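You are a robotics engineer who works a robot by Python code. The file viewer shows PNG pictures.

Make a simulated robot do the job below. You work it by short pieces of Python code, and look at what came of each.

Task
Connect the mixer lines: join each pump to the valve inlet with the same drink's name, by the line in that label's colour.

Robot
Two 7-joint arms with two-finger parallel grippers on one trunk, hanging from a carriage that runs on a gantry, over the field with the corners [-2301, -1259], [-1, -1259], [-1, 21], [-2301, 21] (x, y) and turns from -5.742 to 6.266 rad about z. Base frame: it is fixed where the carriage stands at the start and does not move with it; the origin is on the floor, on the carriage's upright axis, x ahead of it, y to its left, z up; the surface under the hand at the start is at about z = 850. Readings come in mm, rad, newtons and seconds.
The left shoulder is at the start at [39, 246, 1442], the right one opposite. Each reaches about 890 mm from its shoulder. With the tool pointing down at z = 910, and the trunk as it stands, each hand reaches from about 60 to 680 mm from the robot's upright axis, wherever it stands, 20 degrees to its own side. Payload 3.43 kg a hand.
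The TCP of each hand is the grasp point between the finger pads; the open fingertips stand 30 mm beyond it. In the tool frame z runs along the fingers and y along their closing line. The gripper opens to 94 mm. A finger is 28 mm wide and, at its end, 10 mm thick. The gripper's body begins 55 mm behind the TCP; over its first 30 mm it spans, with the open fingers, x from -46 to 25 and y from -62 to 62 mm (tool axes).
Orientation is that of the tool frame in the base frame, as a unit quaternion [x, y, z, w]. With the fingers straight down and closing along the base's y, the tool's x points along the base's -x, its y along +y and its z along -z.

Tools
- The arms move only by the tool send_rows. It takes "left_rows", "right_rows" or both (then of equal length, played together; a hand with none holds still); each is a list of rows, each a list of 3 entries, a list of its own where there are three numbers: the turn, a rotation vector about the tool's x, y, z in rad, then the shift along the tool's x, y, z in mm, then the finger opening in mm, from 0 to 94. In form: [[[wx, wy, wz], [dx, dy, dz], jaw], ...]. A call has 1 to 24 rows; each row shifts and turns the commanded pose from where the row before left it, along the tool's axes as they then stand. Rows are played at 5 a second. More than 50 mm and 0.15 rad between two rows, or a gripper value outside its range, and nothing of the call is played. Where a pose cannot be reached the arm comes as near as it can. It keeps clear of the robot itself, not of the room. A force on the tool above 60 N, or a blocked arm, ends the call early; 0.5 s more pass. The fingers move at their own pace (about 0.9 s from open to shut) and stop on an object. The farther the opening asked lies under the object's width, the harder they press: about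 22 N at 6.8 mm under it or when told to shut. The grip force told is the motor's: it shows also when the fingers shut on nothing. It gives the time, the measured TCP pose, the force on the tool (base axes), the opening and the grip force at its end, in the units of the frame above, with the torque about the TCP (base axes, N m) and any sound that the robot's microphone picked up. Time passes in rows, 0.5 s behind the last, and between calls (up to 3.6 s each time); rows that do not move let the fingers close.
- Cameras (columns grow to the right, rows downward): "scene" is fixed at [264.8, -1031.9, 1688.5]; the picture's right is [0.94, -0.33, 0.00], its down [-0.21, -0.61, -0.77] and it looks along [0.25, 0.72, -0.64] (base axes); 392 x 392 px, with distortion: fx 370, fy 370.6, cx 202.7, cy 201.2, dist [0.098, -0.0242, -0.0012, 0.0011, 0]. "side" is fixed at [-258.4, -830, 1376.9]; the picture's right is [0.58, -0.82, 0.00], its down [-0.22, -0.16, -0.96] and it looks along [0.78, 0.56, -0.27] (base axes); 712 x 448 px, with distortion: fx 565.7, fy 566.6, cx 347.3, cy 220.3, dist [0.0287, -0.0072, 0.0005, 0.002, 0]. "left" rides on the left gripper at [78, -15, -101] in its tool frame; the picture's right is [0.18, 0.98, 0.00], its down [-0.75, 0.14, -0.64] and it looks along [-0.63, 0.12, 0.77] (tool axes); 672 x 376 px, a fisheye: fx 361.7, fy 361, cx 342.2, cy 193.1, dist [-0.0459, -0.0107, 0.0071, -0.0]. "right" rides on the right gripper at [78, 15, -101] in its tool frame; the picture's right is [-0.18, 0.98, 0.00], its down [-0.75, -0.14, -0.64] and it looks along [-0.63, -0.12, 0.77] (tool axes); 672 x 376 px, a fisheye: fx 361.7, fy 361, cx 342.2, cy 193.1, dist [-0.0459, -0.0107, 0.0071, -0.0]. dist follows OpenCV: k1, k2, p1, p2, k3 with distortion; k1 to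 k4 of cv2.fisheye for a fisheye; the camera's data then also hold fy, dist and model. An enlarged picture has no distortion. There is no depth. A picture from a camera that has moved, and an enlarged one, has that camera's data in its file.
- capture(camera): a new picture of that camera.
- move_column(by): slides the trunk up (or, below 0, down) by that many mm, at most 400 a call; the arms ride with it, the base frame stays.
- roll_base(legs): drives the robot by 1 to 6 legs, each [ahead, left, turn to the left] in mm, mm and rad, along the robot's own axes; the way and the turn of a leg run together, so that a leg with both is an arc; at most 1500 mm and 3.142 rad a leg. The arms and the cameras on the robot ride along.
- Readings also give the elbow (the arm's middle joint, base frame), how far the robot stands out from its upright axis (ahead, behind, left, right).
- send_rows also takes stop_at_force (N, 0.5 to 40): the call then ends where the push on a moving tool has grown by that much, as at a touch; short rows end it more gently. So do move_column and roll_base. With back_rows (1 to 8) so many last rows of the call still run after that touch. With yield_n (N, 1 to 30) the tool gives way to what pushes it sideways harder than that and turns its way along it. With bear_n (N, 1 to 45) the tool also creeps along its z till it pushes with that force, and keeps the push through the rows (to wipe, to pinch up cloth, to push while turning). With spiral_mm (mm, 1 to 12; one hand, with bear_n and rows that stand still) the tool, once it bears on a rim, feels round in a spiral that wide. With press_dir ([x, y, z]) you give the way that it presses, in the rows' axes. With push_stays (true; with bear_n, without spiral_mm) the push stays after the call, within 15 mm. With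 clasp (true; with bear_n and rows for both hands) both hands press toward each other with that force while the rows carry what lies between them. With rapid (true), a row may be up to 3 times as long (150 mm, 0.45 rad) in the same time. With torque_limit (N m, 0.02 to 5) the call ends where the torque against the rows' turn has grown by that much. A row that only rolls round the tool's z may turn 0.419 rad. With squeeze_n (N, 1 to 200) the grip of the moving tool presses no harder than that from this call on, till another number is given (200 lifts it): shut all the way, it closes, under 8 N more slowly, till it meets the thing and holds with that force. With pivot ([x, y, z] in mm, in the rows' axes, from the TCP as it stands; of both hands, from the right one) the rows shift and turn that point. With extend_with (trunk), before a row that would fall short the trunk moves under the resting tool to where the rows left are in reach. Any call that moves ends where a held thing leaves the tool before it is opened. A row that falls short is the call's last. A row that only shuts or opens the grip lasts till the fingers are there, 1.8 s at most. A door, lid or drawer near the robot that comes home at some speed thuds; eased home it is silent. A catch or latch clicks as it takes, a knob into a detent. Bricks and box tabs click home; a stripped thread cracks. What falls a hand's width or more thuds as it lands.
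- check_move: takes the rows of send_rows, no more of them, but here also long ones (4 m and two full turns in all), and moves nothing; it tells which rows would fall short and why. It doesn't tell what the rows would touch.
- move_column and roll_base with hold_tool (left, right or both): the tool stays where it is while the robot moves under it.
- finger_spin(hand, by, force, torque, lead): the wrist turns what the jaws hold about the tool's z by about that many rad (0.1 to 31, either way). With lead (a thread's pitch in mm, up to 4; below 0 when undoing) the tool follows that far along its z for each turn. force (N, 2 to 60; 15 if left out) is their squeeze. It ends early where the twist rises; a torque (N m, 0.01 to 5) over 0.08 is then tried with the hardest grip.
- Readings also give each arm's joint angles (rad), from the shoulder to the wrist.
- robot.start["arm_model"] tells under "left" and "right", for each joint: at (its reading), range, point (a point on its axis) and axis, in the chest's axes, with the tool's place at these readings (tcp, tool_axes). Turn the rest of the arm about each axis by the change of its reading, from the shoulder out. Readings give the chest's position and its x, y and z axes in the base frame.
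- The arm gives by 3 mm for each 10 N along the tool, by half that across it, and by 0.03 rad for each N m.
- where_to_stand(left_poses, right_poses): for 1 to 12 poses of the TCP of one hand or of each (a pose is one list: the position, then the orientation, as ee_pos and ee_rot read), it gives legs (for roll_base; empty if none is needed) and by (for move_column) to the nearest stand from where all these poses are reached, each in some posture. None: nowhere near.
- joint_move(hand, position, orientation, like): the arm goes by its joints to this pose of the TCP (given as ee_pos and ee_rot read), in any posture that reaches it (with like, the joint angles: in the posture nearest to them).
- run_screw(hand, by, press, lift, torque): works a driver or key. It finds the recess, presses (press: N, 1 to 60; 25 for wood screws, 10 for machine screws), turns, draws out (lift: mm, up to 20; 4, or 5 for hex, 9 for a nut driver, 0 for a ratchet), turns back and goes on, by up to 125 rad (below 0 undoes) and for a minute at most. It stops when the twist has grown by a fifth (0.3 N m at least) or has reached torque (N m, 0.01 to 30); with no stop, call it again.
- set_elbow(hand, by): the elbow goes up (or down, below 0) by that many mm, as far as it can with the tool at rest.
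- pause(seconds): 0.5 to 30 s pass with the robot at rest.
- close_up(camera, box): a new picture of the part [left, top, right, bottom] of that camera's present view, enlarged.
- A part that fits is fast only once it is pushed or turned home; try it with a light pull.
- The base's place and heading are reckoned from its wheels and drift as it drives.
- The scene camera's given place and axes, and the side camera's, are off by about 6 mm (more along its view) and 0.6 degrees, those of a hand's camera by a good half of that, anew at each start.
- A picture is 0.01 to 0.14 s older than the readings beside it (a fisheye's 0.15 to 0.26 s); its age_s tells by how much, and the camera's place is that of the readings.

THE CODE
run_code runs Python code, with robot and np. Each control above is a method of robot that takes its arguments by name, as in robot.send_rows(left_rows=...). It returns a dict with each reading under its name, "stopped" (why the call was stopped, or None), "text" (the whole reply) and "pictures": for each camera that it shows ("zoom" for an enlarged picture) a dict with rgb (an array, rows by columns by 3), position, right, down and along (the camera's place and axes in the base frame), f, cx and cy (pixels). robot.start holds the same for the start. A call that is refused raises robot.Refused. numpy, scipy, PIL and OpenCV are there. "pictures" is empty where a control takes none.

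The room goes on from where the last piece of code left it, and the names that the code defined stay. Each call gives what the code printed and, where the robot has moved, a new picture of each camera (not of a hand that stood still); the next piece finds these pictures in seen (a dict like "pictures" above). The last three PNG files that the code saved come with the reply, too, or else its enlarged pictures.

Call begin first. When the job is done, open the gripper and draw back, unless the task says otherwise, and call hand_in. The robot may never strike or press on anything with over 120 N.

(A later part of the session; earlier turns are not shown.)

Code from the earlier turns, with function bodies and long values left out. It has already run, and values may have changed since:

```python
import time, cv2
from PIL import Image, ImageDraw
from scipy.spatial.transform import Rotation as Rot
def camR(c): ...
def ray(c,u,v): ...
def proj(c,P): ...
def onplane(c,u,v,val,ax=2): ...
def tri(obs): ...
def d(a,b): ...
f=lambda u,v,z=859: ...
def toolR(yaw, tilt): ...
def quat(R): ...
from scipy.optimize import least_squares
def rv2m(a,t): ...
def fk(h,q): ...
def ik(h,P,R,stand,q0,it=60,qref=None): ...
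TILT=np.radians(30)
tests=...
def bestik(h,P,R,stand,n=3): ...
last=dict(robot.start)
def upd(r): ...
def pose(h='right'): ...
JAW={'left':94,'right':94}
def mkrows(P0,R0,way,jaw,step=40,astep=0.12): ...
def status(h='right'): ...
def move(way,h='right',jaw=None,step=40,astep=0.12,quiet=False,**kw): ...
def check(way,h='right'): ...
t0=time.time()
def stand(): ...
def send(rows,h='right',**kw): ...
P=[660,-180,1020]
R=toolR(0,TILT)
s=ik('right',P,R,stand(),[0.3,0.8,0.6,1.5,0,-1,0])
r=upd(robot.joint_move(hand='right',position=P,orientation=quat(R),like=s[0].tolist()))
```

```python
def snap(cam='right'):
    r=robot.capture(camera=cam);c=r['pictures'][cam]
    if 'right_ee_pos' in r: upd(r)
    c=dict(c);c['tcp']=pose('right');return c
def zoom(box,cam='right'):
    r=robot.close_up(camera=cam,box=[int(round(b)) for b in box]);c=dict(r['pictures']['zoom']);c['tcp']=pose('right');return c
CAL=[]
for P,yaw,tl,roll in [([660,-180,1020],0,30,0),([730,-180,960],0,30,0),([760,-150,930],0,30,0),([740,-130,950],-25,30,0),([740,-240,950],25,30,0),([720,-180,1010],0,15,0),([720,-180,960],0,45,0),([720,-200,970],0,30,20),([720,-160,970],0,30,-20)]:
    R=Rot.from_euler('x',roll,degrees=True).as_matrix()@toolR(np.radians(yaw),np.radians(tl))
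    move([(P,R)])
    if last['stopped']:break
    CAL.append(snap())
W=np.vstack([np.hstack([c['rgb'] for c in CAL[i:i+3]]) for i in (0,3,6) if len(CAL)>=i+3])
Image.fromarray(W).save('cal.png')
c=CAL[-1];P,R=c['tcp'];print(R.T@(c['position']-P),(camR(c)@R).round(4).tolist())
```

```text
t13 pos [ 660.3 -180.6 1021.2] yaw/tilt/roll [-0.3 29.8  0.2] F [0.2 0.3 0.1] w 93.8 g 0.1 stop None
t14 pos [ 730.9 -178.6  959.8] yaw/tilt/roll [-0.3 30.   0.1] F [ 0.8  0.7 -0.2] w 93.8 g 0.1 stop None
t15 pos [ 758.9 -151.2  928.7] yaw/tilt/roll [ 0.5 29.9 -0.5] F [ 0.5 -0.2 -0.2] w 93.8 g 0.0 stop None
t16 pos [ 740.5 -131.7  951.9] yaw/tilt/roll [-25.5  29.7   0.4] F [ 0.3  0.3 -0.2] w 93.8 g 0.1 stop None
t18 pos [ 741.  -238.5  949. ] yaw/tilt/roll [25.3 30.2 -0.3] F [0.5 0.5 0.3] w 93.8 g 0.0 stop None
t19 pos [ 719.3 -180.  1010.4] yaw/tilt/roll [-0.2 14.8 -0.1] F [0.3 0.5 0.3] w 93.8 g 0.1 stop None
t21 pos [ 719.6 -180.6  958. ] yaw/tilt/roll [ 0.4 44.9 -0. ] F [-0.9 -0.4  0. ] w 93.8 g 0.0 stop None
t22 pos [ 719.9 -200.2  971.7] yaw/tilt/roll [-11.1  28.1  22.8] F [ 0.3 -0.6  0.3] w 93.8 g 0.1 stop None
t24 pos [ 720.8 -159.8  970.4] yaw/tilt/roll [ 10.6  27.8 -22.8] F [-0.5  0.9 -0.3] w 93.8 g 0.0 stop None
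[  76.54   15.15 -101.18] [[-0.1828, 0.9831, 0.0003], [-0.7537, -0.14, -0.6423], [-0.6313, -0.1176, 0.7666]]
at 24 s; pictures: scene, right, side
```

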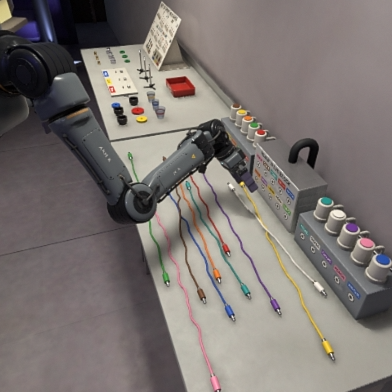

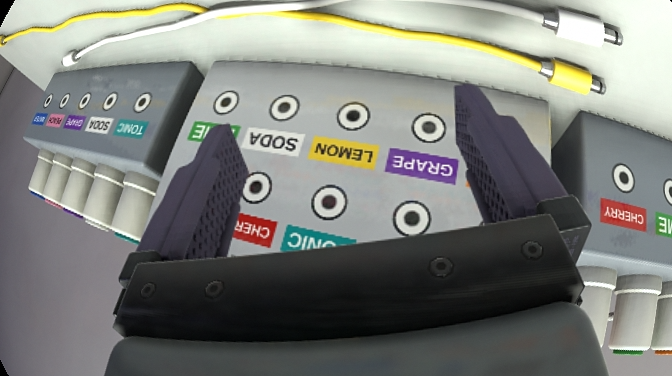

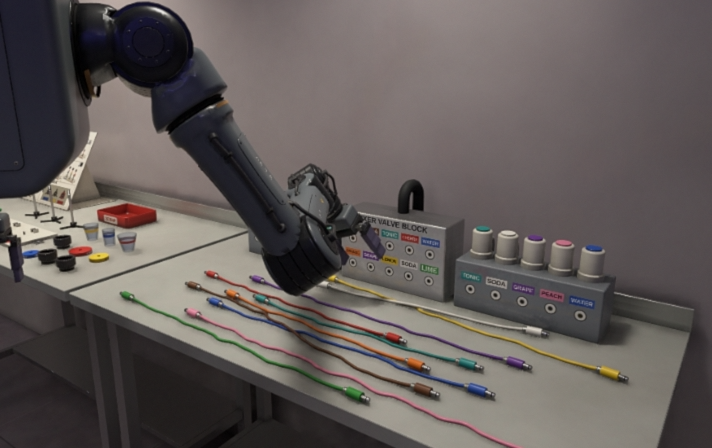

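View /workdir/runs/start0/cal.png

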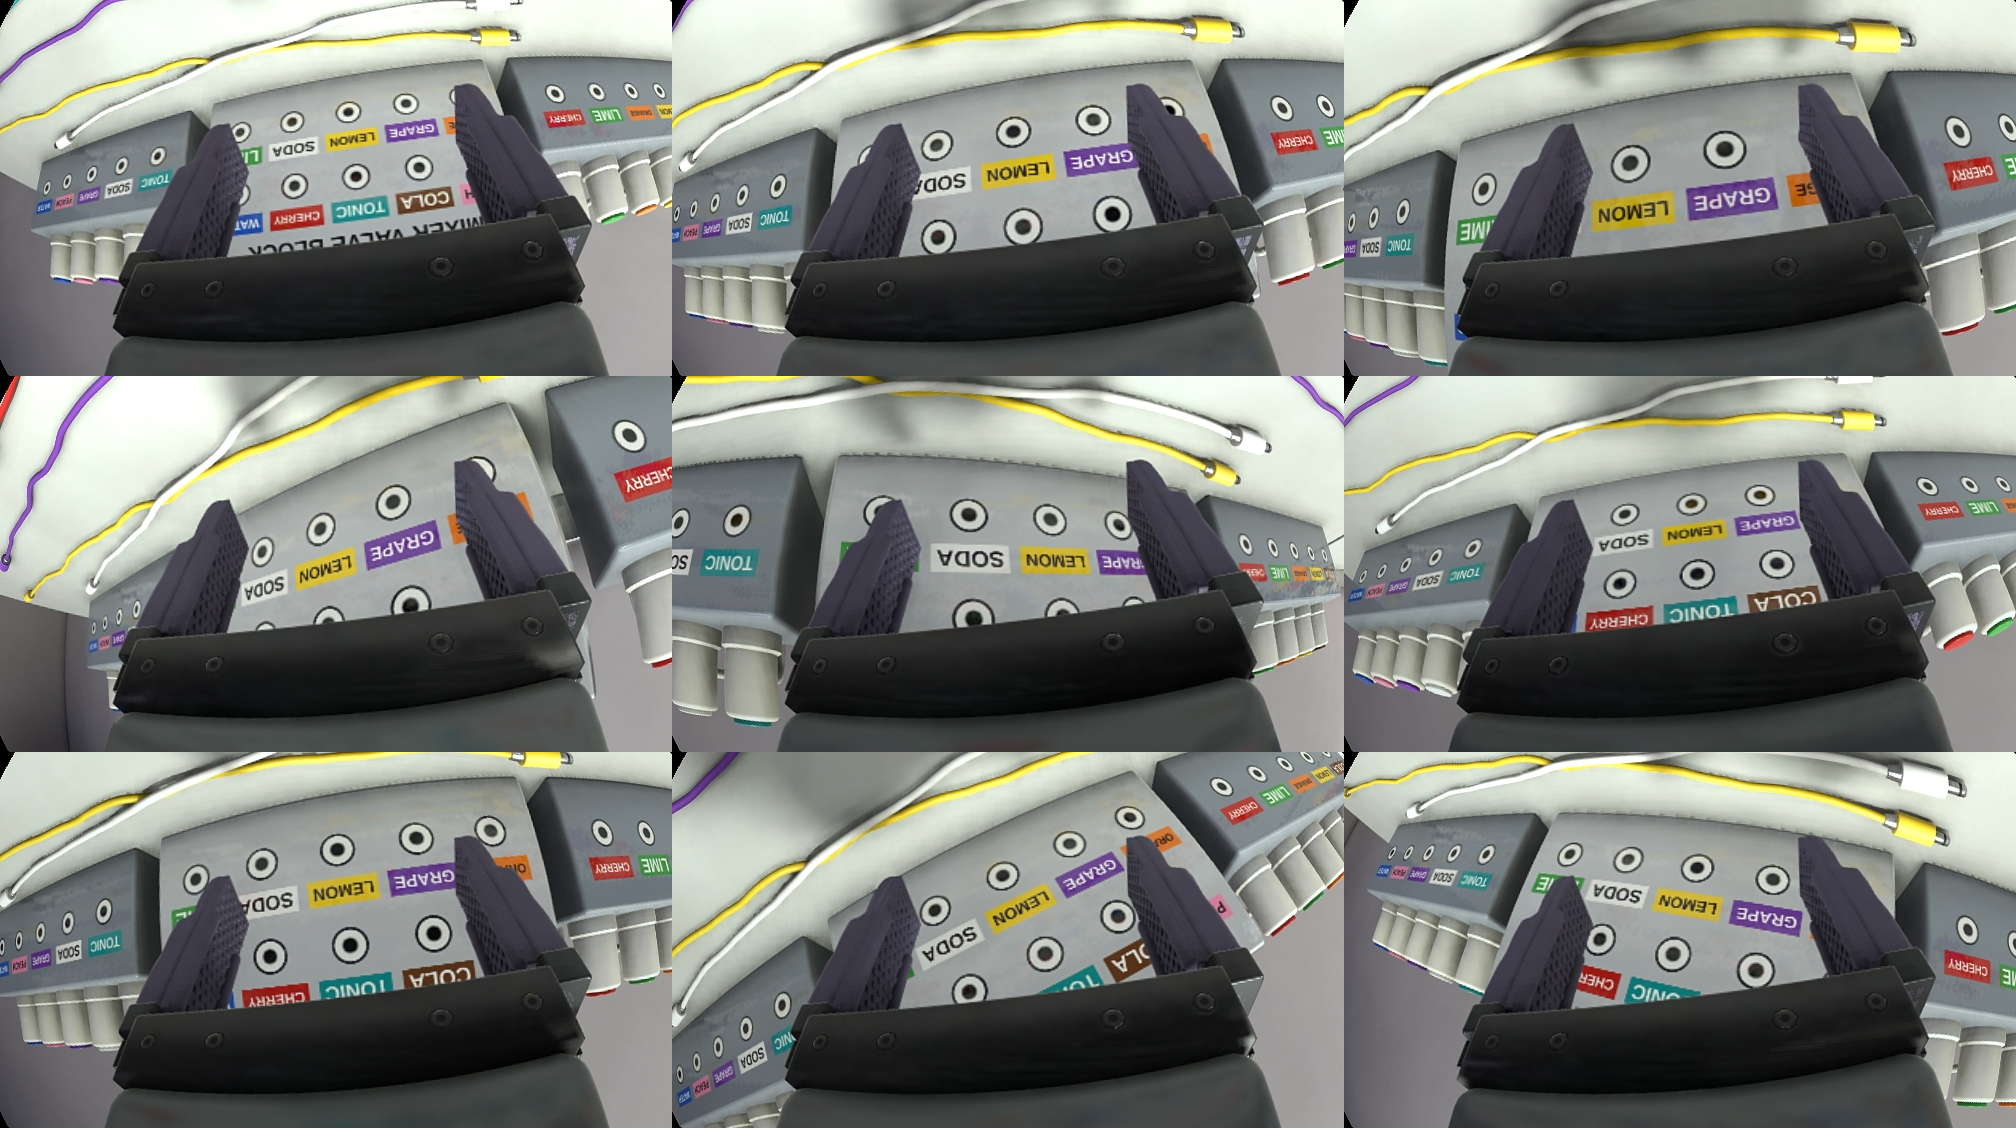

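```python
import os
print(os.getcwd(),sorted(os.listdir('.'))[-8:])
def ortho(c,O,U,V,nu,nv,res):
    # image centred at O; columns along U, rows along V
    a=(np.arange(nu)-(nu-1)/2)*res;b=(np.arange(nv)-(nv-1)/2)*res
    G=np.array(O,float)+a[None,:,None]*np.array(U,float)+b[:,None,None]*np.array(V,float)
    q=proj(c,G.reshape(-1,3)).reshape(nv,nu,2).astype(np.float32)
    return cv2.remap(c['rgb'],q[...,0],q[...,1],cv2.INTER_CUBIC)
ims=[ortho(c,[828,-181,925],[0,-1,0],[0,0,-1],330,180,1.0) for c in CAL]
Image.fromarray(np.vstack([np.hstack(ims[i:i+3]) for i in (0,3,6)])).save('o.png')
z=zoom([280,80,440,240])
Image.fromarray(z['rgb']).save('z.png')
print({a:b for a,b in z.items() if a not in('rgb','tcp')})
```

```text
/workdir/runs/start0 ['.link', '.mark', '.new', '.shown', 'cal.png', 'now.json', 'pics', 'printed.txt']
{'position': array([ 604.4, -127.6, 1012.1]), 'right': array([ 0.17,  0.95, -0.25]), 'down': array([0.34, 0.18, 0.92]), 'along': array([ 0.93, -0.24, -0.29]), 'f': 1428.4, 'cx': 258.3, 'cy': 479.4, 'age_s': 0.194}
at 24 s; pictures: o.png, z.png
```

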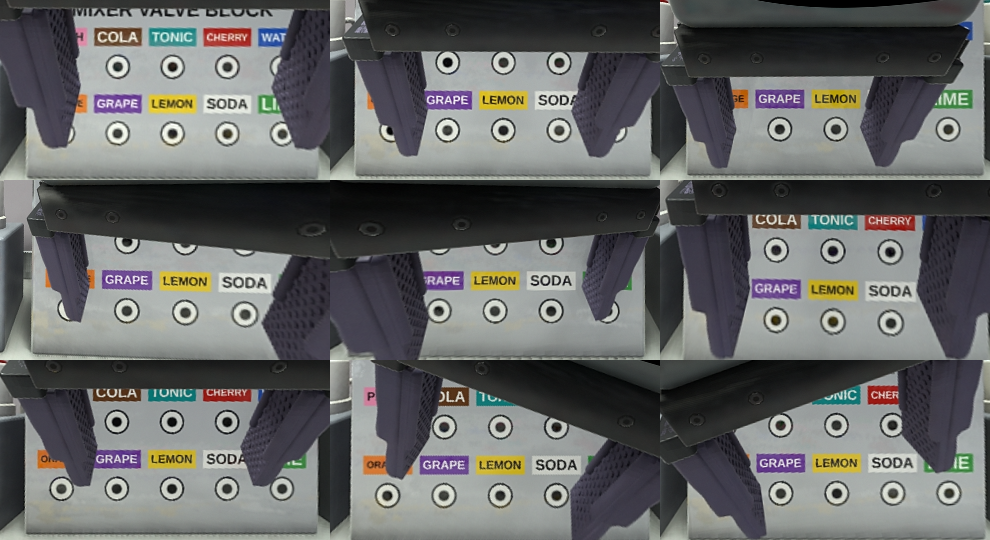

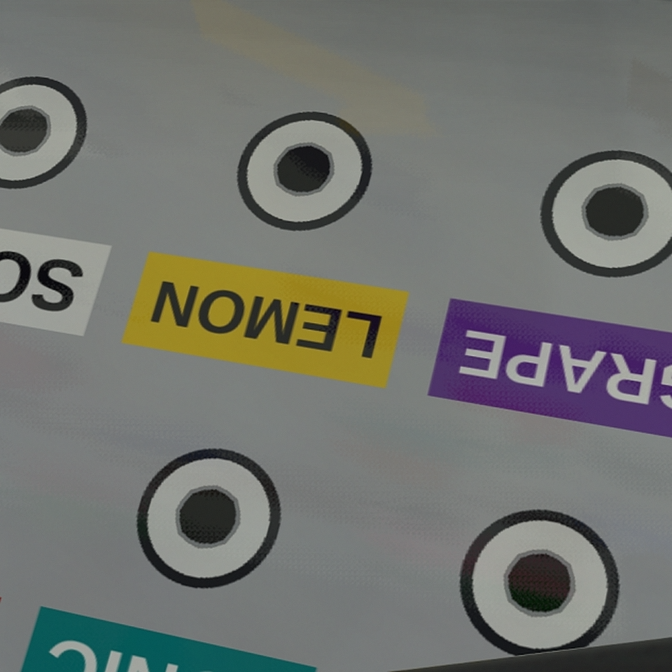

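```python
def ringtmpl(res,s=1.0):
    n=int(14*s/res);y,x=np.mgrid[-n:n+1,-n:n+1]*res/s;r=np.hypot(x,y)
    T=np.where(r<10.0,1.0,np.where(r<11.6,0.1,0.65)).astype(np.float32)
    T=cv2.GaussianBlur(T,(0,0),0.4/res);M=((r>6.5)&(r<13.5)).astype(np.float32)
    return T,M
def findring(c,P,search=12,res=0.25,scales=(0.94,1.0,1.06),U=np.array([0,-1.,0]),V=np.array([0,0,-1.])):
    P=np.array(P,float);n=int((15.5+search)/res)*2+1
    o=ortho(c,P,U,V,n,n,res);g=cv2.cvtColor(o,cv2.COLOR_RGB2GRAY).astype(np.float32)
    best=None
    for s in scales:
        T,M=ringtmpl(res,s);m=cv2.matchTemplate(g,T,cv2.TM_CCOEFF_NORMED,mask=M);m=np.nan_to_num(m,nan=-1,posinf=-1,neginf=-1);m[m>1.01]=-1
        j,i=np.unravel_index(m.argmax(),m.shape)
        if best is None or m[j,i]>best[0]:
            di=dj=0
            if 0<i<m.shape[1]-1 and 0<j<m.shape[0]-1:
                di=0.5*(m[j,i-1]-m[j,i+1])/(m[j,i-1]-2*m[j,i]+m[j,i+1]);dj=0.5*(m[j-1,i]-m[j+1,i])/(m[j-1,i]-2*m[j,i]+m[j+1,i])
            best=(float(m[j,i]),(i+di-(m.shape[1]-1)/2)*res,(j+dj-(m.shape[0]-1)/2)*res,s)
    Q=P+best[1]*U+best[2]*V
    return best[0],Q,proj(c,Q),best[3]
SOCK={}
for i,n in enumerate(['cola','lemon','orange','lime','cherry']): SOCK['p_'+n]=np.array([828,249-56.4*i,898.])
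for i,n in enumerate(['tonic','soda','grape','peach','water']): SOCK['p_'+n]=np.array([828,-387-56.5*i,898.])
for i,n in enumerate(['peach','cola','tonic','cherry','water']): SOCK['v_'+n]=np.array([828,-77-52.3*i,956.5])
for i,n in enumerate(['orange','grape','lemon','soda','lime']): SOCK['v_'+n]=np.array([828,-77-52.3*i,892.6])
OBS=[]
for k,c in enumerate(CAL):
    out=[]
    for n,P in SOCK.items():
        P=P+[-10,-6,-5]
        uv=proj(c,P)
        if not(15<uv[0]<657 and 15<uv[1]<300) or np.linalg.norm(P-c['position'])>400:continue
        sc,Q,uv,s=findring(c,P,search=13)
        if sc>0.8: OBS.append((k,n,uv));out.append('%s %.2f s%.2f'%(n,sc,s))
    print(k,out)
```

```text
0 ['p_cherry 0.93 s1.00', 'p_tonic 0.84 s1.00', 'v_cola 0.96 s1.00', 'v_tonic 0.96 s1.00', 'v_cherry 0.95 s1.00', 'v_grape 0.95 s1.00', 'v_lemon 0.95 s1.00', 'v_soda 0.95 s1.00']
1 ['p_lime 0.92 s1.00', 'p_cherry 0.94 s1.00', 'p_tonic 0.93 s1.00', 'p_soda 0.87 s1.00', 'v_cola 0.90 s1.00', 'v_tonic 0.89 s1.00', 'v_cherry 0.90 s1.00', 'v_grape 0.96 s1.00', 'v_lemon 0.96 s1.00', 'v_soda 0.96 s1.00']
2 ['p_cherry 0.95 s1.00', 'p_tonic 0.93 s1.00', 'p_soda 0.87 s1.00', 'v_grape 0.96 s1.00', 'v_lemon 0.96 s1.00', 'v_lime 0.97 s1.00']
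3 ['p_cherry 0.97 s1.00', 'v_grape 0.91 s1.00', 'v_lemon 0.93 s1.06', 'v_soda 0.94 s1.06']
4 ['p_cherry 0.86 s1.06', 'p_tonic 0.95 s1.00', 'v_grape 0.90 s1.00', 'v_lemon 0.96 s1.00', 'v_soda 0.95 s1.00']
5 ['p_lime 0.88 s1.00', 'p_cherry 0.92 s1.00', 'p_tonic 0.80 s1.06', 'v_cola 0.92 s1.00', 'v_tonic 0.91 s1.00', 'v_cherry 0.93 s1.06', 'v_grape 0.90 s1.06', 'v_lemon 0.91 s1.06', 'v_soda 0.93 s1.06']
6 ['p_lime 0.94 s1.00', 'p_cherry 0.95 s1.00', 'p_tonic 0.94 s1.00', 'p_soda 0.90 s1.00', 'v_cola 0.96 s1.00', 'v_tonic 0.96 s1.00', 'v_cherry 0.96 s1.00', 'v_orange 0.95 s1.00', 'v_grape 0.96 s1.00', 'v_lemon 0.96 s1.00', 'v_soda 0.96 s1.00', 'v_lime 0.93 s1.00']
7 ['p_lime 0.89 s1.06', 'p_cherry 0.93 s1.06', 'p_tonic 0.92 s1.06', 'p_soda 0.90 s1.00', 'p_grape 0.87 s1.06', 'v_cola 0.94 s1.00', 'v_tonic 0.95 s1.00', 'v_orange 0.94 s1.00', 'v_grape 0.94 s1.00', 'v_lemon 0.95 s1.00', 'v_soda 0.94 s1.00']
8 ['p_cherry 0.93 s1.00', 'p_tonic 0.87 s1.06', 'v_cola 0.90 s1.00', 'v_tonic 0.96 s1.00', 'v_cherry 0.88 s1.00', 'v_grape 0.94 s1.00', 'v_lemon 0.95 s1.00', 'v_soda 0.95 s1.00', 'v_lime 0.96 s1.00']
at 24 s; pictures: none, as the robot has not moved
```

```python
names=sorted({n for k,n,uv in OBS})
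def corr(c,x):
    # x: camera shift (camera axes) and small turn (camera axes)
    Rc=camR(c);c2=dict(c);c2['position']=np.array(c['position'])+Rc.T@x[:3]
    R2=Rot.from_rotvec(x[3:6]).as_matrix()@Rc;c2['right'],c2['down'],c2['along']=R2;return c2
def res_(x,pv=False):
    out=[]
    for k,n,uv in OBS:
        i=names.index(n);c=corr(CAL[k],x[:6])
        if pv: c=corr(c,x[6+3*len(names)+6*k:][:6])
        out+=list((proj(c,x[6+3*i:9+3*i])-uv)/0.25)
    out+=list(x[:3]/4)+list(x[3:6]/0.007)
    if pv: out+=list((x[6+3*len(names):].reshape(-1,6)/[.3,.3,.3,.0015,.0015,.0015]).ravel())
    return np.array(out)
x0=np.r_[np.zeros(6),np.concatenate([SOCK[n] for n in names])]
sol=least_squares(res_,x0,x_scale='jac',loss='soft_l1')
print('rms px',np.sqrt(np.mean(res_(sol.x)[:2*len(OBS)]**2))*0.25,sol.x[:3],np.degrees(sol.x[3:6]))
sol2=least_squares(lambda x:res_(x,True),np.r_[sol.x,np.zeros(6*len(CAL))],x_scale='jac',loss='soft_l1')
print('rms px',np.sqrt(np.mean(res_(sol2.x,True)[:2*len(OBS)]**2))*0.25,sol2.x[:3],np.degrees(sol2.x[3:6]))
C=np.linalg.inv(sol2.jac.T@sol2.jac);print('sd',np.sqrt(np.diag(C))[:9]*[1,1,1,57,57,57,1,1,1])
for i,n in enumerate(names): print(n,sol.x[6+3*i:9+3*i],sol2.x[6+3*i:9+3*i])
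print(sol2.x[6+3*len(names):].reshape(-1,6)*[1,1,1,57,57,57])
for c in CAL:
    P,R=c['tcp'];print(R.T@(c['position']-P))
```

```text
rms px 1.5570745805597443 [ 2.19 -2.94  2.86] [0.61 0.09 0.17]
rms px 0.17343303413859557 [1.51 2.25 3.66] [0.61 0.22 0.62]
sd [1.27 1.59 1.68 0.25 0.24 0.37 1.88 1.25 2.07]
p_cherry [815.06  15.   896.41] [817.62  13.89 898.76]
p_grape [ 844.56 -545.01  877.22] [ 828.53 -517.72  897.26]
p_lime [818.84  74.31 894.6 ] [818.13  70.05 897.92]
p_soda [ 816.81 -445.04  896.74] [ 814.6  -442.42  904.8 ]
p_tonic [ 812.63 -386.39  897.44] [ 814.59 -387.44  904.22]
v_cherry [ 812.03 -236.74  954.29] [ 816.66 -239.09  959.27]
v_cola [ 814.19 -134.24  953.73] [ 817.27 -135.72  958.05]
v_grape [ 812.21 -134.78  892.87] [ 816.82 -136.5   895.66]
v_lemon [ 810.53 -185.66  893.57] [ 816.05 -188.04  896.57]
v_lime [ 811.69 -285.68  893.59] [ 815.35 -290.47  897.96]
v_orange [805.26 -86.57 895.08] [816.77 -85.04 895.18]
v_soda [ 810.85 -237.19  893.21] [ 815.39 -239.37  897.45]
v_tonic [ 813.11 -185.7   953.92] [ 816.89 -187.45  958.67]
[[ 0.15 -0.03 -0.16 -0.04 -0.1  -0.04]
 [ 0.83 -0.59 -0.07 -0.12  0.17 -0.02]
 [-0.05 -0.27 -1.32 -0.08  0.14 -0.05]
 [ 0.05 -1.    0.22 -0.07 -0.97  1.08]
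 [-0.01  0.09 -0.02  0.    0.11  0.15]
 [-2.85  0.13  1.24  0.28 -0.76  0.46]
 [-0.31  0.1  -0.71 -0.    0.03  0.02]
 [ 2.14  0.3   0.73  0.35 -0.16 -0.08]
 [-0.22  0.74  0.07  0.12  0.13 -0.31]]
[  76.56   15.56 -100.25]
[  76.15   13.3  -102.19]
[  75.3    14.62 -101.81]
[  77.69   15.65 -101.02]
[  76.62   15.33 -101.58]
[  75.99   14.17 -100.5 ]
[  76.29   14.88 -100.53]
[  77.23   14.14 -100.18]
[  76.54   15.15 -101.18]
at 24 s; pictures: none, as the robot has not moved
```

```python
np.set_printoptions(precision=2)
move([([740,-185,950],toolR(0,TILT))])
for i in range(5):
    r=robot.capture(camera='right');c=r['pictures']['right']
    if i==0: print(r.keys(),r['text'])
    sc,Q,uv,s=findring(c,[815,-188,896]);P,R=pose()
    print(c['position'],c['along'].round(4).tolist(),uv,Q,c['age_s'],P,R.T@(c['position']-P))
    if i in(1,2,3): upd(robot.pause(seconds=1));status()
```

```text
t25 pos [ 738.7 -184.1  950.5] yaw/tilt/roll [ 0.6 30.3 -0. ] F [-0.2  0.1 -0.3] w 93.8 g 0.0 stop None
dict_keys(['stopped', 'text', 'taken', 'pictures']) taken
[ 623.9 -170.3  997.5] [0.9325, -0.1087, -0.3444] [344.76 136.39] [ 815.   -187.54  890.86] 0.19 [ 738.7 -184.1  950.5] [ 75.33  14.94 -98.39]
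[ 623.9 -170.3  997.5] [0.9325, -0.1087, -0.3444] [344.76 136.39] [ 815.   -187.54  890.86] 0.19 [ 738.7 -184.1  950.5] [ 75.33  14.94 -98.39]
t26 pos [ 740.8 -184.4  950.7] yaw/tilt/roll [ 0.2 30.3  0.1] F [ 0.4 -0.3 -0.3] w 93.8 g 0.1 stop None
[ 623.3 -171.7  998.6] [0.9319, -0.1139, -0.3444] [346.48 134.88] [ 815.   -188.92  890.68] 0.185 [ 740.8 -184.4  950.7] [  77.29   13.26 -100.56]
t27 pos [ 740.8 -184.4  950.8] yaw/tilt/roll [ 0.2 30.3  0.1] F [ 0.1 -0.1 -0.1] w 93.8 g 0.3 stop None
[ 623.3 -171.6  998.6] [0.9319, -0.1139, -0.3444] [346.45 134.84] [ 815.   -188.83  890.67] 0.181 [ 740.8 -184.4  950.8] [  77.34   13.36 -100.47]
t28 pos [ 740.8 -184.3  950.7] yaw/tilt/roll [ 0.2 30.3  0.1] F [ 0.2  0.1 -0.4] w 93.8 g 0.0 stop None
[ 623.3 -171.6  998.6] [0.9319, -0.1138, -0.3445] [346.4  134.89] [ 815.   -188.86  890.68] 0.176 [ 740.8 -184.3  950.7] [  77.29   13.26 -100.56]
at 28 s; pictures: scene, right, side
```

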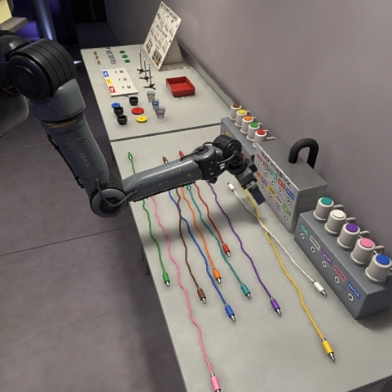

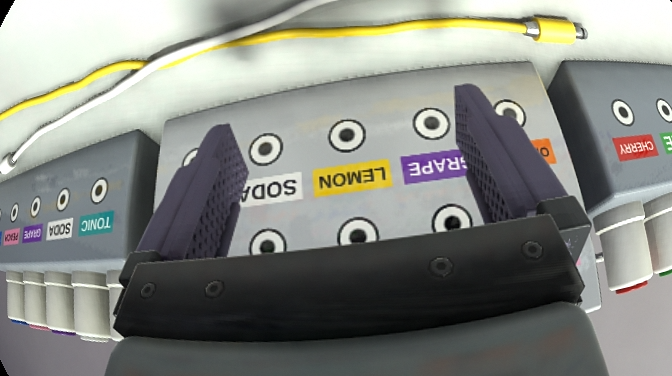

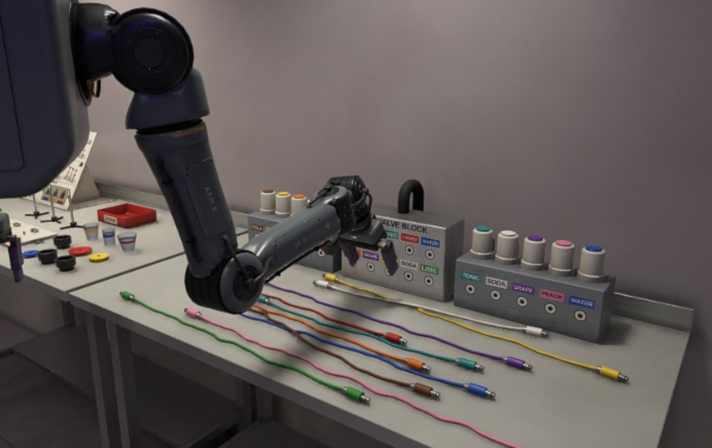

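```python
def rest(s=0.8): return upd(robot.pause(seconds=s))
def snap(cam='right',s=0.8):
    if s: rest(s)
    r=robot.capture(camera=cam);c=dict(r['pictures'][cam]);c['tcp']=pose('right');return c
CAL=[]
for P,yaw,tl,roll in [([660,-180,1020],0,30,0),([730,-180,960],0,30,0),([755,-160,925],0,30,0),([755,-215,985],0,30,0),([740,-130,950],-25,30,0),([740,-240,950],25,30,0),([720,-180,1010],0,15,0),([720,-180,960],0,45,0),([720,-200,970],0,30,20),([720,-160,970],0,30,-20),([700,-60,960],0,30,0),([700,-320,960],0,30,0)]:
    R=Rot.from_euler('x',roll,degrees=True).as_matrix()@toolR(np.radians(yaw),np.radians(tl))
    move([(P,R)],quiet=True)
    if last['stopped']:break
    CAL.append(snap());c=CAL[-1];P,R=c['tcp'];print(P,R.T@(c['position']-P))
OBS=[]
for k,c in enumerate(CAL):
    for n,P in SOCK.items():
        P=P+[-12,-6,-2]
        uv=proj(c,P)
        if not(15<uv[0]<657 and 15<uv[1]<300) or np.linalg.norm(P-c['position'])>360:continue
        sc,Q,uv,s=findring(c,P,search=13)
        if sc>0.9: OBS.append((k,n,uv))
names=sorted({n for k,n,uv in OBS if sum(o[1]==n for o in OBS)>=2});OBS=[o for o in OBS if o[1] in names]
x0=np.r_[np.zeros(6),np.concatenate([SOCK[n] for n in names])]
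sol=least_squares(res_,x0,x_scale='jac',loss='soft_l1')
print('rms px',np.sqrt(np.mean(res_(sol.x)[:2*len(OBS)]**2))*0.25,sol.x[:3],np.degrees(sol.x[3:6]))
sol2=least_squares(lambda x:res_(x,True),np.r_[sol.x,np.zeros(6*len(CAL))],x_scale='jac',loss='soft_l1')
print('rms px',np.sqrt(np.mean(res_(sol2.x,True)[:2*len(OBS)]**2))*0.25,sol2.x[:3],np.degrees(sol2.x[3:6]))
C=np.linalg.inv(sol2.jac.T@sol2.jac);print('sd',np.sqrt(np.diag(C))[:9]*[1,1,1,57,57,57,1,1,1])
for i,n in enumerate(names): print(n,sol.x[6+3*i:9+3*i],sol2.x[6+3*i:9+3*i])
print(sol2.x[6+3*len(names):].reshape(-1,6)*[1,1,1,57,57,57])
```

```text
[ 659.3 -181.  1020. ] [  77.01   15.9  -100.24]
[ 730.8 -180.   959.1] [  77.57   13.63 -101.42]
[ 754.8 -159.6  924.7] [  77.19   14.81 -100.98]
[ 754.7 -214.6  985.8] [  77.15   14.29 -100.03]
[ 740.4 -129.3  950.7] [  76.66   13.53 -101.06]
[ 739.1 -239.9  949.1] [  77.27   13.68 -101.45]
[ 721.  -181.7 1010.4] [  75.64   15.16 -100.47]
[ 719.3 -179.7  959.6] [  77.04   15.09 -100.39]
[ 720.9 -198.9  970.6] [  76.45   14.82 -100.13]
[ 720.3 -160.6  970.5] [  77.62   14.28 -100.71]
[699.  -59.9 958.3] [  76.22   14.74 -100.65]
[ 699.3 -320.8  958.7] [  75.68   13.12 -101.87]
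rms px 0.6276077140587366 [1.33 4.8  2.39] [0.09 0.27 0.6 ]
rms px 0.05887007761323572 [1.17 2.18 0.79] [0.23 0.18 0.33]
sd [0.9  1.13 1.02 0.14 0.15 0.16 1.13 0.89 1.31]
p_cherry [817.11  14.4  898.63] [815.41  15.45 898.21]
p_lime [818.21  71.84 897.26] [814.75  70.95 898.25]
p_soda [ 813.5  -442.51  905.52] [ 815.9  -447.93  900.02]
p_tonic [ 817.58 -392.21  902.27] [ 815.48 -391.4   900.06]
v_cherry [ 816.97 -240.44  959.12] [ 815.28 -239.84  957.55]
v_cola [ 817.66 -136.45  958.  ] [ 815.31 -135.79  957.11]
v_grape [ 816.68 -137.16  895.38] [ 815.12 -136.09  894.05]
v_lemon [ 815.69 -188.91  896.36] [ 815.   -188.06  894.36]
v_lime [ 817.56 -293.57  896.62] [ 815.51 -292.39  894.55]
v_orange [817.04 -84.97 894.72] [814.9  -84.11 893.91]
v_peach [817.8  -83.98 957.45] [814.86 -83.87 957.05]
v_soda [ 815.54 -240.55  897.12] [ 815.12 -240.1   894.54]
v_tonic [ 817.01 -188.4   958.7 ] [ 815.22 -187.79  957.36]
[[-0.09  0.14 -0.04  0.05  0.04 -0.  ]
 [ 0.55  0.01  0.05  0.02 -0.02 -0.03]
 [-0.26  0.19 -0.09  0.04  0.06 -0.04]
 [ 0.19  0.1   0.02  0.04  0.05  0.03]
 [-0.   -0.91  0.14 -0.07  0.01  0.06]
 [-0.01  0.19  0.28  0.07 -0.03  0.02]
 [-0.14 -0.06 -0.73 -0.05  0.03 -0.07]
 [-0.05  0.3   0.23  0.09 -0.03 -0.08]
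 [-0.51  0.04 -0.31 -0.03  0.03 -0.02]
 [ 0.28 -0.24  0.12 -0.05 -0.13  0.1 ]
 [ 0.03 -0.01 -0.02 -0.   -0.   -0.01]
 [ 0.08 -0.47 -0.05 -0.12 -0.03  0.1 ]]
at 53 s; pictures: scene, right, side
```

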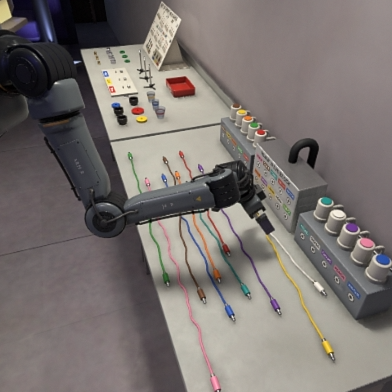

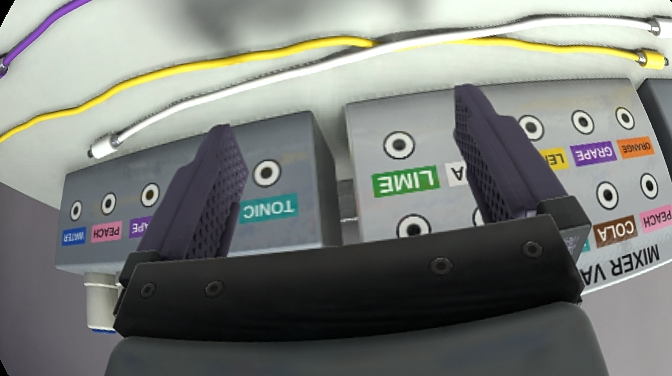

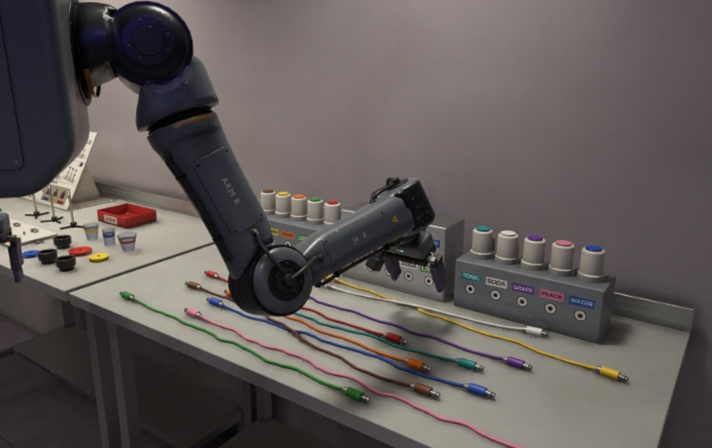

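```python
def grid(p):
    x,y,z,yaw,vp,vr,pp,po,pz=p;G={}
    for i,n in enumerate(['cherry','lime','orange','lemon','cola']): G['p_'+n]=(po+pp*i,pz)
    for i,n in enumerate(['tonic','soda','grape','peach','water']): G['p_'+n]=(-po-pp*i,pz)
    for i,n in enumerate(['peach','cola','tonic','cherry','water']): G['v_'+n]=((2-i)*vp,vr)
    for i,n in enumerate(['orange','grape','lemon','soda','lime']): G['v_'+n]=((2-i)*vp,0)
    return {n:np.array([x-np.sin(yaw)*a,y+np.cos(yaw)*a,z+b]) for n,(a,b) in G.items()}
def res3(x):
    G=grid(x[6:15]);out=[]
    cs=[corr(corr(c,x[:6]),x[15+6*k:][:6]) for k,c in enumerate(CAL)]
    for k,n,uv in OBS: out+=list((proj(cs[k],G[n])-uv)/0.1)
    out+=list(x[:3]/3)+list(x[3:6]/0.007)+list((x[15:].reshape(-1,6)/[.35,.35,.35,.0012,.0012,.0012]).ravel())
    return np.array(out)
s3=least_squares(res3,np.r_[sol2.x[:6],815,-188,894,0,52,63,56,203.5,5,np.zeros(6*len(CAL))],x_scale='jac',loss='soft_l1')
C=np.linalg.inv(s3.jac.T@s3.jac);sd=np.sqrt(np.diag(C))
print(np.sqrt(np.mean(res3(s3.x)[:2*len(OBS)]**2))*0.1,s3.x[:3],np.degrees(s3.x[3:6]),s3.x[6:15],np.degrees(s3.x[9]));print(sd[:15]*np.r_[1,1,1,57,57,57,1,1,1,57,1,1,1,1,1])
CX=s3.x[:6].copy();GP=s3.x[6:15].copy();SOCK=grid(GP)
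# camera in the tool frame
TC=np.mean([c['tcp'][1].T@(c['position']-c['tcp'][0]) for c in CAL],0)
RC=Rot.from_matrix([camR(c)@c['tcp'][1] for c in CAL]).mean().as_matrix()
print(TC,np.round(RC,4).tolist(),np.degrees(np.std([Rot.from_matrix(camR(c)@c['tcp'][1]@RC.T).as_rotvec() for c in CAL],0)))
move([([700,-100,990],toolR(0,TILT)),([725,150,990],None),([725,150,905],None)],jaw=40)
rest();status()
r=move([([725,150,872],None)],step=3,stop_at_force=3);print(r['text'])
```

```text
0.03190813739943978 [1.13 1.56 0.89] [0.29 0.16 0.08] [ 815.1  -187.83  893.86   -0.     52.02   63.06   56.01  203.06    5.01] -0.0006958609499739571
[0.84 1.21 0.96 0.06 0.1  0.05 0.67 0.78 1.28 0.11 0.13 0.16 0.18 0.51 0.03]
[  76.79   14.42 -100.78] [[-0.1838, 0.983, -0.0008], [-0.7534, -0.1414, -0.6421], [-0.6313, -0.1174, 0.7666]] [0.07 0.1  0.07]
t56 pos [724.9 149.3 905.3] yaw/tilt/roll [ 0.4 30.  -0.2] F [0.3 0.7 0.1] w 39.8 g 0.1 stop None
t57 pos [724.8 149.1 905.5] yaw/tilt/roll [ 0.5 30.  -0.3] F [0.  0.1 0. ] w 39.8 g 0.1 stop None
STOPPED stopped in row 10 (right hand): the force on the tool changed by as much as was asked; the commanded pose now lies on the row's line, as far along as the tool got
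t60 pos [722.4 152.2 883.2] yaw/tilt/roll [ 0.5 30.  -0.3] F [-0.9 -0.3  1.1] w 39.8 g 0.1 stop stopped in row 10 (right hand): the force on the tool changed by as much as was asked; the commanded pose now lies on the row's line, as far along as the tool got
time_s: 59.5
left_ee_pos: [182.0, 347.3, 979.8]
left_ee_rot: [-0.431, 0.902, 0.0, -0.001]
left_contact_force: [0.4, -0.1, -0.1]
left_torque: [-0.01, 0.04, 0.02]
left_gripper_width: 94.1
left_grasp_force: 0.0
left_joint angles: [0.093, -0.164, -0.169, 1.862, -0.351, -2.007, 0.506]
left_elbow: [-82.9, 134.7, 1055.0]
right_ee_pos: [722.4, 152.2, 883.2]
right_ee_rot: [-0.004, 0.966, -0.001, 0.259]
right_contact_force: [-0.9, -0.3, 1.1]
right_torque: [0.01, 0.02, -0.01]
right_gripper_width: 39.8
right_grasp_force: 0.1
right_joint angles: [0.499, 0.482, -0.403, 1.089, -0.321, -1.166, 1.443]
right_elbow: [437.6, -141.6, 1125.7]
right joints allow a turn about the tool's z of: [4.887, -6.283]
trunk travel left (down, up): [-535.0, 246.0]
robot x, y, heading: [-2.7, -62.2, 0.893]
stands out: [660.0, 94.0, 312.0, 470.0]
chest position: [-0.5, -60.2, 1381.4]
chest axes: [[0.6277, 0.7785, 0.0], [-0.7785, 0.6277, 0.0], [0.0, 0.0, 1.0]]
stopped in row 10 (right hand): the force on the tool changed by as much as was asked; the commanded pose now lies on the row's line, as far along as the tool got
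at 60 s; pictures: scene, right, side
```

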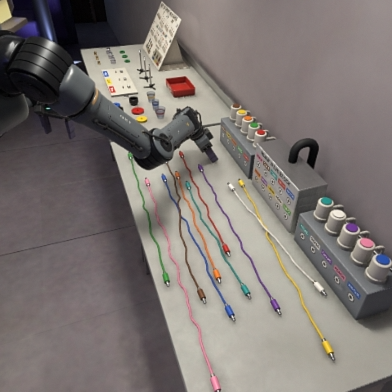

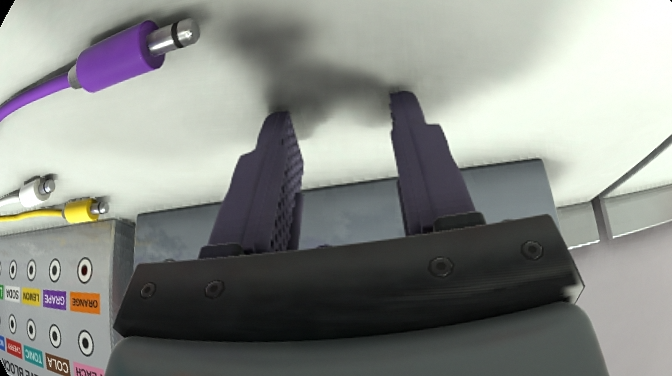

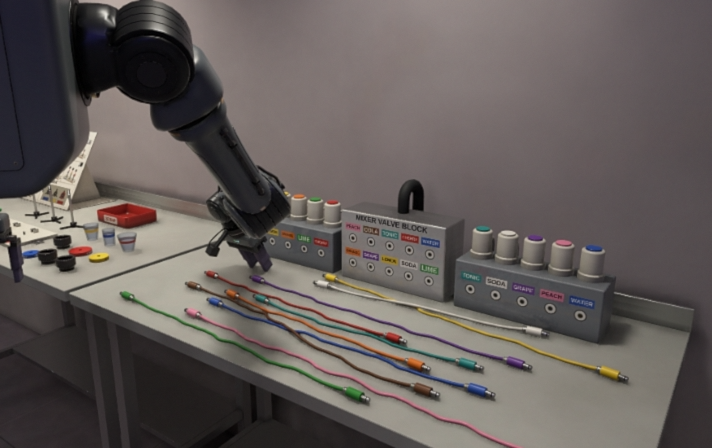

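```python
def snap(cam='right',s=0.8):
    if s: rest(s)
    r=robot.capture(camera=cam);c=dict(r['pictures'][cam])
    if cam=='right':
        R=camR(c).T@RC;u,_,vt=np.linalg.svd(R);R=u@vt
        c['tcp']=(np.array(c['position'])-R@TC,R);c=corr(c,CX)
    return c
def eul(R): return (Rot.from_matrix(R@np.diag([-1,1,-1])).as_euler('ZYX',degrees=True)*[1,-1,1])
def rel(dP,dR=None,h='right',step=40,astep=0.12,jaw=None,**kw):
    if jaw is not None: JAW[h]=jaw
    P0,R0=pose(h);R1=R0 if dR is None else dR@R0
    return send(mkrows(P0,R0,[(P0+np.array(dP,float),R1)],JAW[h],step,astep),h,**kw)
c=snap();P0=c['tcp'][0];print(P0,eul(c['tcp'][1]));acc=np.zeros(3)
for dP in [(0,0,40),(0,0,10),(0,0,-10),(0,0,-10),(0,2,0),(0,2,0),(0,-2,0),(0,-2,0),(0,0,1),(0,0,1),(0,0,-1),(0,0,-1),(10,0,0),(10,0,0),(-10,0,0),(-10,0,0)]:
    rel(dP);acc+=dP;c=snap()
    print(dP,'dev cam',c['tcp'][0]-P0-acc,'dev read',pose()[0]-P0-acc,eul(c['tcp'][1]),last['right_elbow'],last['chest position'][2])
```

```text
[723.03 150.65 883.57] [ 0.43 30.06 -0.17]
(0, 0, 40) dev cam [-0.13  0.72  0.76] dev read [ 0.97  1.35 -1.77] [ 0.49 30.02 -0.29] [434.6, -146.9, 1124.5] 1381.5
(0, 0, 10) dev cam [0.94 0.57 0.64] dev read [ 1.57  0.05 -0.87] [ 0.39 30.13 -0.2 ] [435.8, -151.0, 1126.0] 1381.5
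(0, 0, -10) dev cam [ 1.03  0.79 -0.43] dev read [ 1.07  1.15 -0.57] [ 0.47 30.08 -0.23] [437.7, -146.8, 1127.3] 1381.5
(0, 0, -10) dev cam [ 2.14  0.68 -0.39] dev read [ 0.77  1.75 -1.77] [ 0.47 30.1  -0.24] [436.9, -146.6, 1128.9] 1381.5
(0, 2, 0) dev cam [ 0.5   0.78 -1.45] dev read [-0.33  1.25 -2.07] [ 0.53 30.03 -0.18] [435.4, -145.9, 1127.0] 1381.5
(0, 2, 0) dev cam [ 0.23 -0.05  0.02] dev read [0.37 1.15 0.73] [ 0.5  30.07 -0.17] [435.2, -145.3, 1126.9] 1381.5
(0, -2, 0) dev cam [-0.57  0.93  0.48] dev read [-0.63  0.55  0.33] [ 0.4  30.1  -0.19] [433.4, -146.9, 1126.8] 1381.5
(0, -2, 0) dev cam [-1.06 -1.52  1.18] dev read [-0.73  0.85 -1.27] [ 0.36 30.   -0.16] [433.6, -147.8, 1128.2] 1381.5
(0, 0, 1) dev cam [-1.07 -1.41  0.17] dev read [-0.73  0.85 -2.27] [ 0.36 30.   -0.16] [433.6, -147.8, 1128.2] 1381.5
(0, 0, 1) dev cam [-1.16  0.36 -2.03] dev read [-0.23 -0.75 -1.47] [ 0.42 30.1  -0.13] [433.6, -147.8, 1128.2] 1381.5
(0, 0, -1) dev cam [-1.06  0.36 -1.02] dev read [-0.23 -0.75 -0.47] [ 0.42 30.1  -0.13] [433.6, -147.8, 1128.2] 1381.5
(0, 0, -1) dev cam [ 0.09 -0.29 -1.17] dev read [ 0.57  0.45 -0.97] [ 0.5  30.16 -0.25] [433.6, -147.8, 1128.2] 1381.5
(10, 0, 0) dev cam [ 2.14 -0.52 -1.46] dev read [ 1.07  0.25 -0.77] [ 0.41 30.12 -0.22] [439.2, -145.9, 1131.1] 1381.5
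(10, 0, 0) dev cam [ 1.07  0.02 -0.28] dev read [ 0.67  0.65 -0.37] [ 0.4  30.03 -0.12] [442.6, -135.7, 1137.5] 1381.5
(-10, 0, 0) dev cam [ 0.56 -0.12 -1.1 ] dev read [ 0.07 -0.45 -0.37] [ 0.49 30.11 -0.14] [439.7, -145.5, 1129.5] 1381.5
(-10, 0, 0) dev cam [ 1.14  0.84 -0.16] dev read [0.57 0.85 0.13] [ 0.48 30.08 -0.15] [432.8, -146.8, 1124.0] 1381.5
at 82 s; pictures: scene, right, side
```

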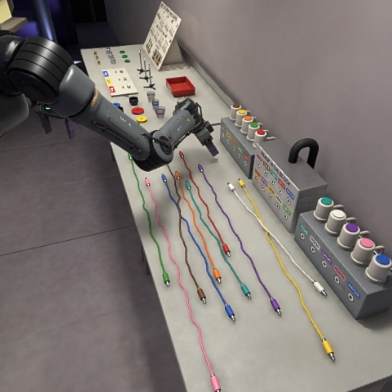

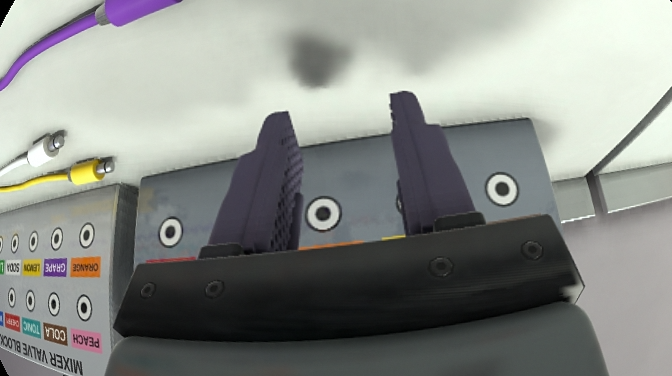

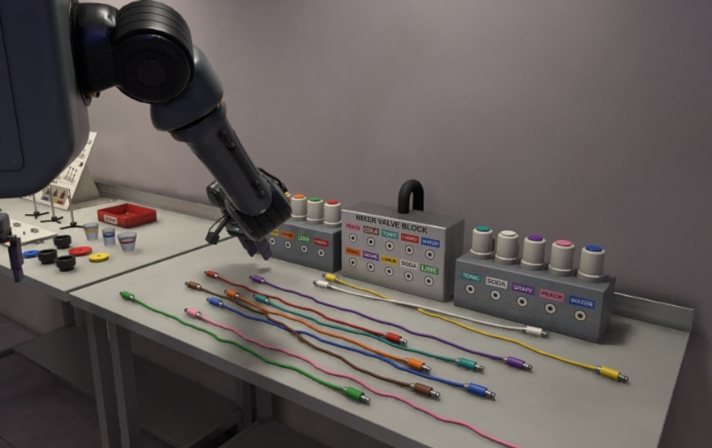

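```python
def rings(c,search=6,thr=0.9,maxd=380,off=np.zeros(3)):
    out=[]
    for n,P in SOCK.items():
        P=P+off;uv=proj(c,P);H,W=c['rgb'].shape[:2]
        if (P-c['position'])@c['along']<30 or not(12<uv[0]<W-12 and 12<uv[1]<H-12) or np.linalg.norm(P-c['position'])>maxd:continue
        sc,Q,uv,s=findring(c,P,search=search,scales=(1.0,))
        if sc>thr: out.append((n,uv,Q,sc))
    return out
def localize(c,ob=None,sp=2.0,sa=0.002,**kw):
    if ob is None: ob=rings(c,**kw)
    def f(x):
        c2=corr(c,x);return np.r_[np.concatenate([(proj(c2,SOCK[o[0]])-o[1])/0.12 for o in ob]),x[:3]/sp,x[3:]/sa]
    s=least_squares(f,np.zeros(6),x_scale='jac',loss='soft_l1');c2=corr(c,s.x)
    dR=camR(c2).T@camR(c);P,R=c['tcp']
    c2['tcp']=(c2['position']+dR@(P-c['position']),dR@R);c2['n']=len(ob);c2['rms']=float(np.sqrt(np.mean(s.fun[:2*len(ob)]**2))*0.12)
    return c2
move([([725,100,960],toolR(0,TILT)),([735,-185,960],None)],jaw=94)
c=localize(snap());P0=c['tcp'][0];print(P0,eul(c['tcp'][1]),c['n'],c['rms']);acc=np.zeros(3)
for dP in [(0,0,-10),(0,2,0),(0,1,0),(0,-1,0),(0,-1,0),(0,-1,0),(0,0,1),(0,0,1),(0,0,-1),(0,0,-.5),(0,0,-.5),(10,0,0),(10,0,0),(-10,0,0),(-10,0,0)]:
    rel(dP);acc+=dP;c0=snap();c=localize(c0)
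    print(dP,'true',c['tcp'][0]-P0-acc,'cam',c0['tcp'][0]-P0-acc,'read',pose()[0]-P0-acc,eul(c['tcp'][1]),c['n'],round(c['rms'],2))
```

```text
t84 pos [ 734.3 -186.6  959.3] yaw/tilt/roll [-0.3 30.   0.3] F [-0.5  0.1 -0.5] w 93.7 g 0.1 stop None
[ 734.31 -185.99  959.31] [-0.35 29.84  0.21] 6 0.025035410618548904
(0, 0, -10) true [-0.68 -0.34 -0.17] cam [-0.68 -0.62 -0.88] read [-0.61 -1.21  0.29] [-0.35 29.89  0.2 ] 5 0.02
(0, 2, 0) true [-0.28 -0.02 -0.91] cam [ 0.58  0.41 -0.91] read [-0.31 -0.21 -0.71] [-0.34 29.92  0.22] 5 0.03
(0, 1, 0) true [-0.1   0.61 -0.59] cam [0.34 1.01 0.1 ] read [-0.61  0.39 -0.81] [-0.35 29.77  0.2 ] 5 0.02
(0, -1, 0) true [-0.52  0.63 -0.79] cam [ 0.03  0.78 -0.28] read [-0.21  0.59 -0.61] [-0.35 29.88  0.2 ] 5 0.02
(0, -1, 0) true [-0.67  1.14 -0.75] cam [-1.08  1.65  0.03] read [-0.31  0.99 -0.61] [-0.34 29.88  0.21] 5 0.02
(0, -1, 0) true [ 0.01  0.78 -0.77] cam [-0.41  0.05  0.17] read [ 0.59  0.69 -1.01] [-0.34 29.94  0.2 ] 5 0.02
(0, 0, 1) true [ 0.03  0.83 -0.71] cam [ 0.25  0.1  -0.77] read [ 0.09  1.89 -0.41] [-0.34 29.88  0.21] 5 0.02
(0, 0, 1) true [ 0.16  0.83 -0.62] cam [ 1.57  2.1  -0.96] read [ 1.09  0.99 -0.01] [-0.34 29.8   0.22] 5 0.01
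(0, 0, -1) true [ 0.1   0.85 -0.74] cam [ 0.61  1.19 -0.48] read [-0.21  1.99 -0.41] [-0.35 29.87  0.2 ] 5 0.02
(0, 0, -0.5) true [ 0.04  0.78 -1.26] cam [ 0.84  0.44 -1.44] read [-0.31  0.79 -1.91] [-0.33 29.9   0.2 ] 5 0.02
(0, 0, -0.5) true [ 0.05  0.81 -0.79] cam [ 0.84  0.43 -0.95] read [-0.31  0.89 -1.41] [-0.34 29.9   0.21] 5 0.02
(10, 0, 0) true [-0.07  0.92 -0.19] cam [-0.27  1.2  -0.58] read [0.99 1.59 0.49] [-0.35 29.88  0.2 ] 5 0.03
(10, 0, 0) true [-0.24  0.69 -0.41] cam [-0.59  1.12 -0.75] read [0.29 0.99 0.09] [-0.34 29.85  0.21] 6 0.03
(-10, 0, 0) true [-0.36  0.51 -0.63] cam [ 0.61 -0.1  -0.7 ] read [-0.61 -0.01 -0.01] [-0.36 29.97  0.2 ] 5 0.03
(-10, 0, 0) true [-0.27  0.27 -1.51] cam [ 0.29  0.12 -1.98] read [ 1.09  0.59 -1.31] [-0.35 29.98  0.21] 5 0.02
at 105 s; pictures: scene, right, side
```

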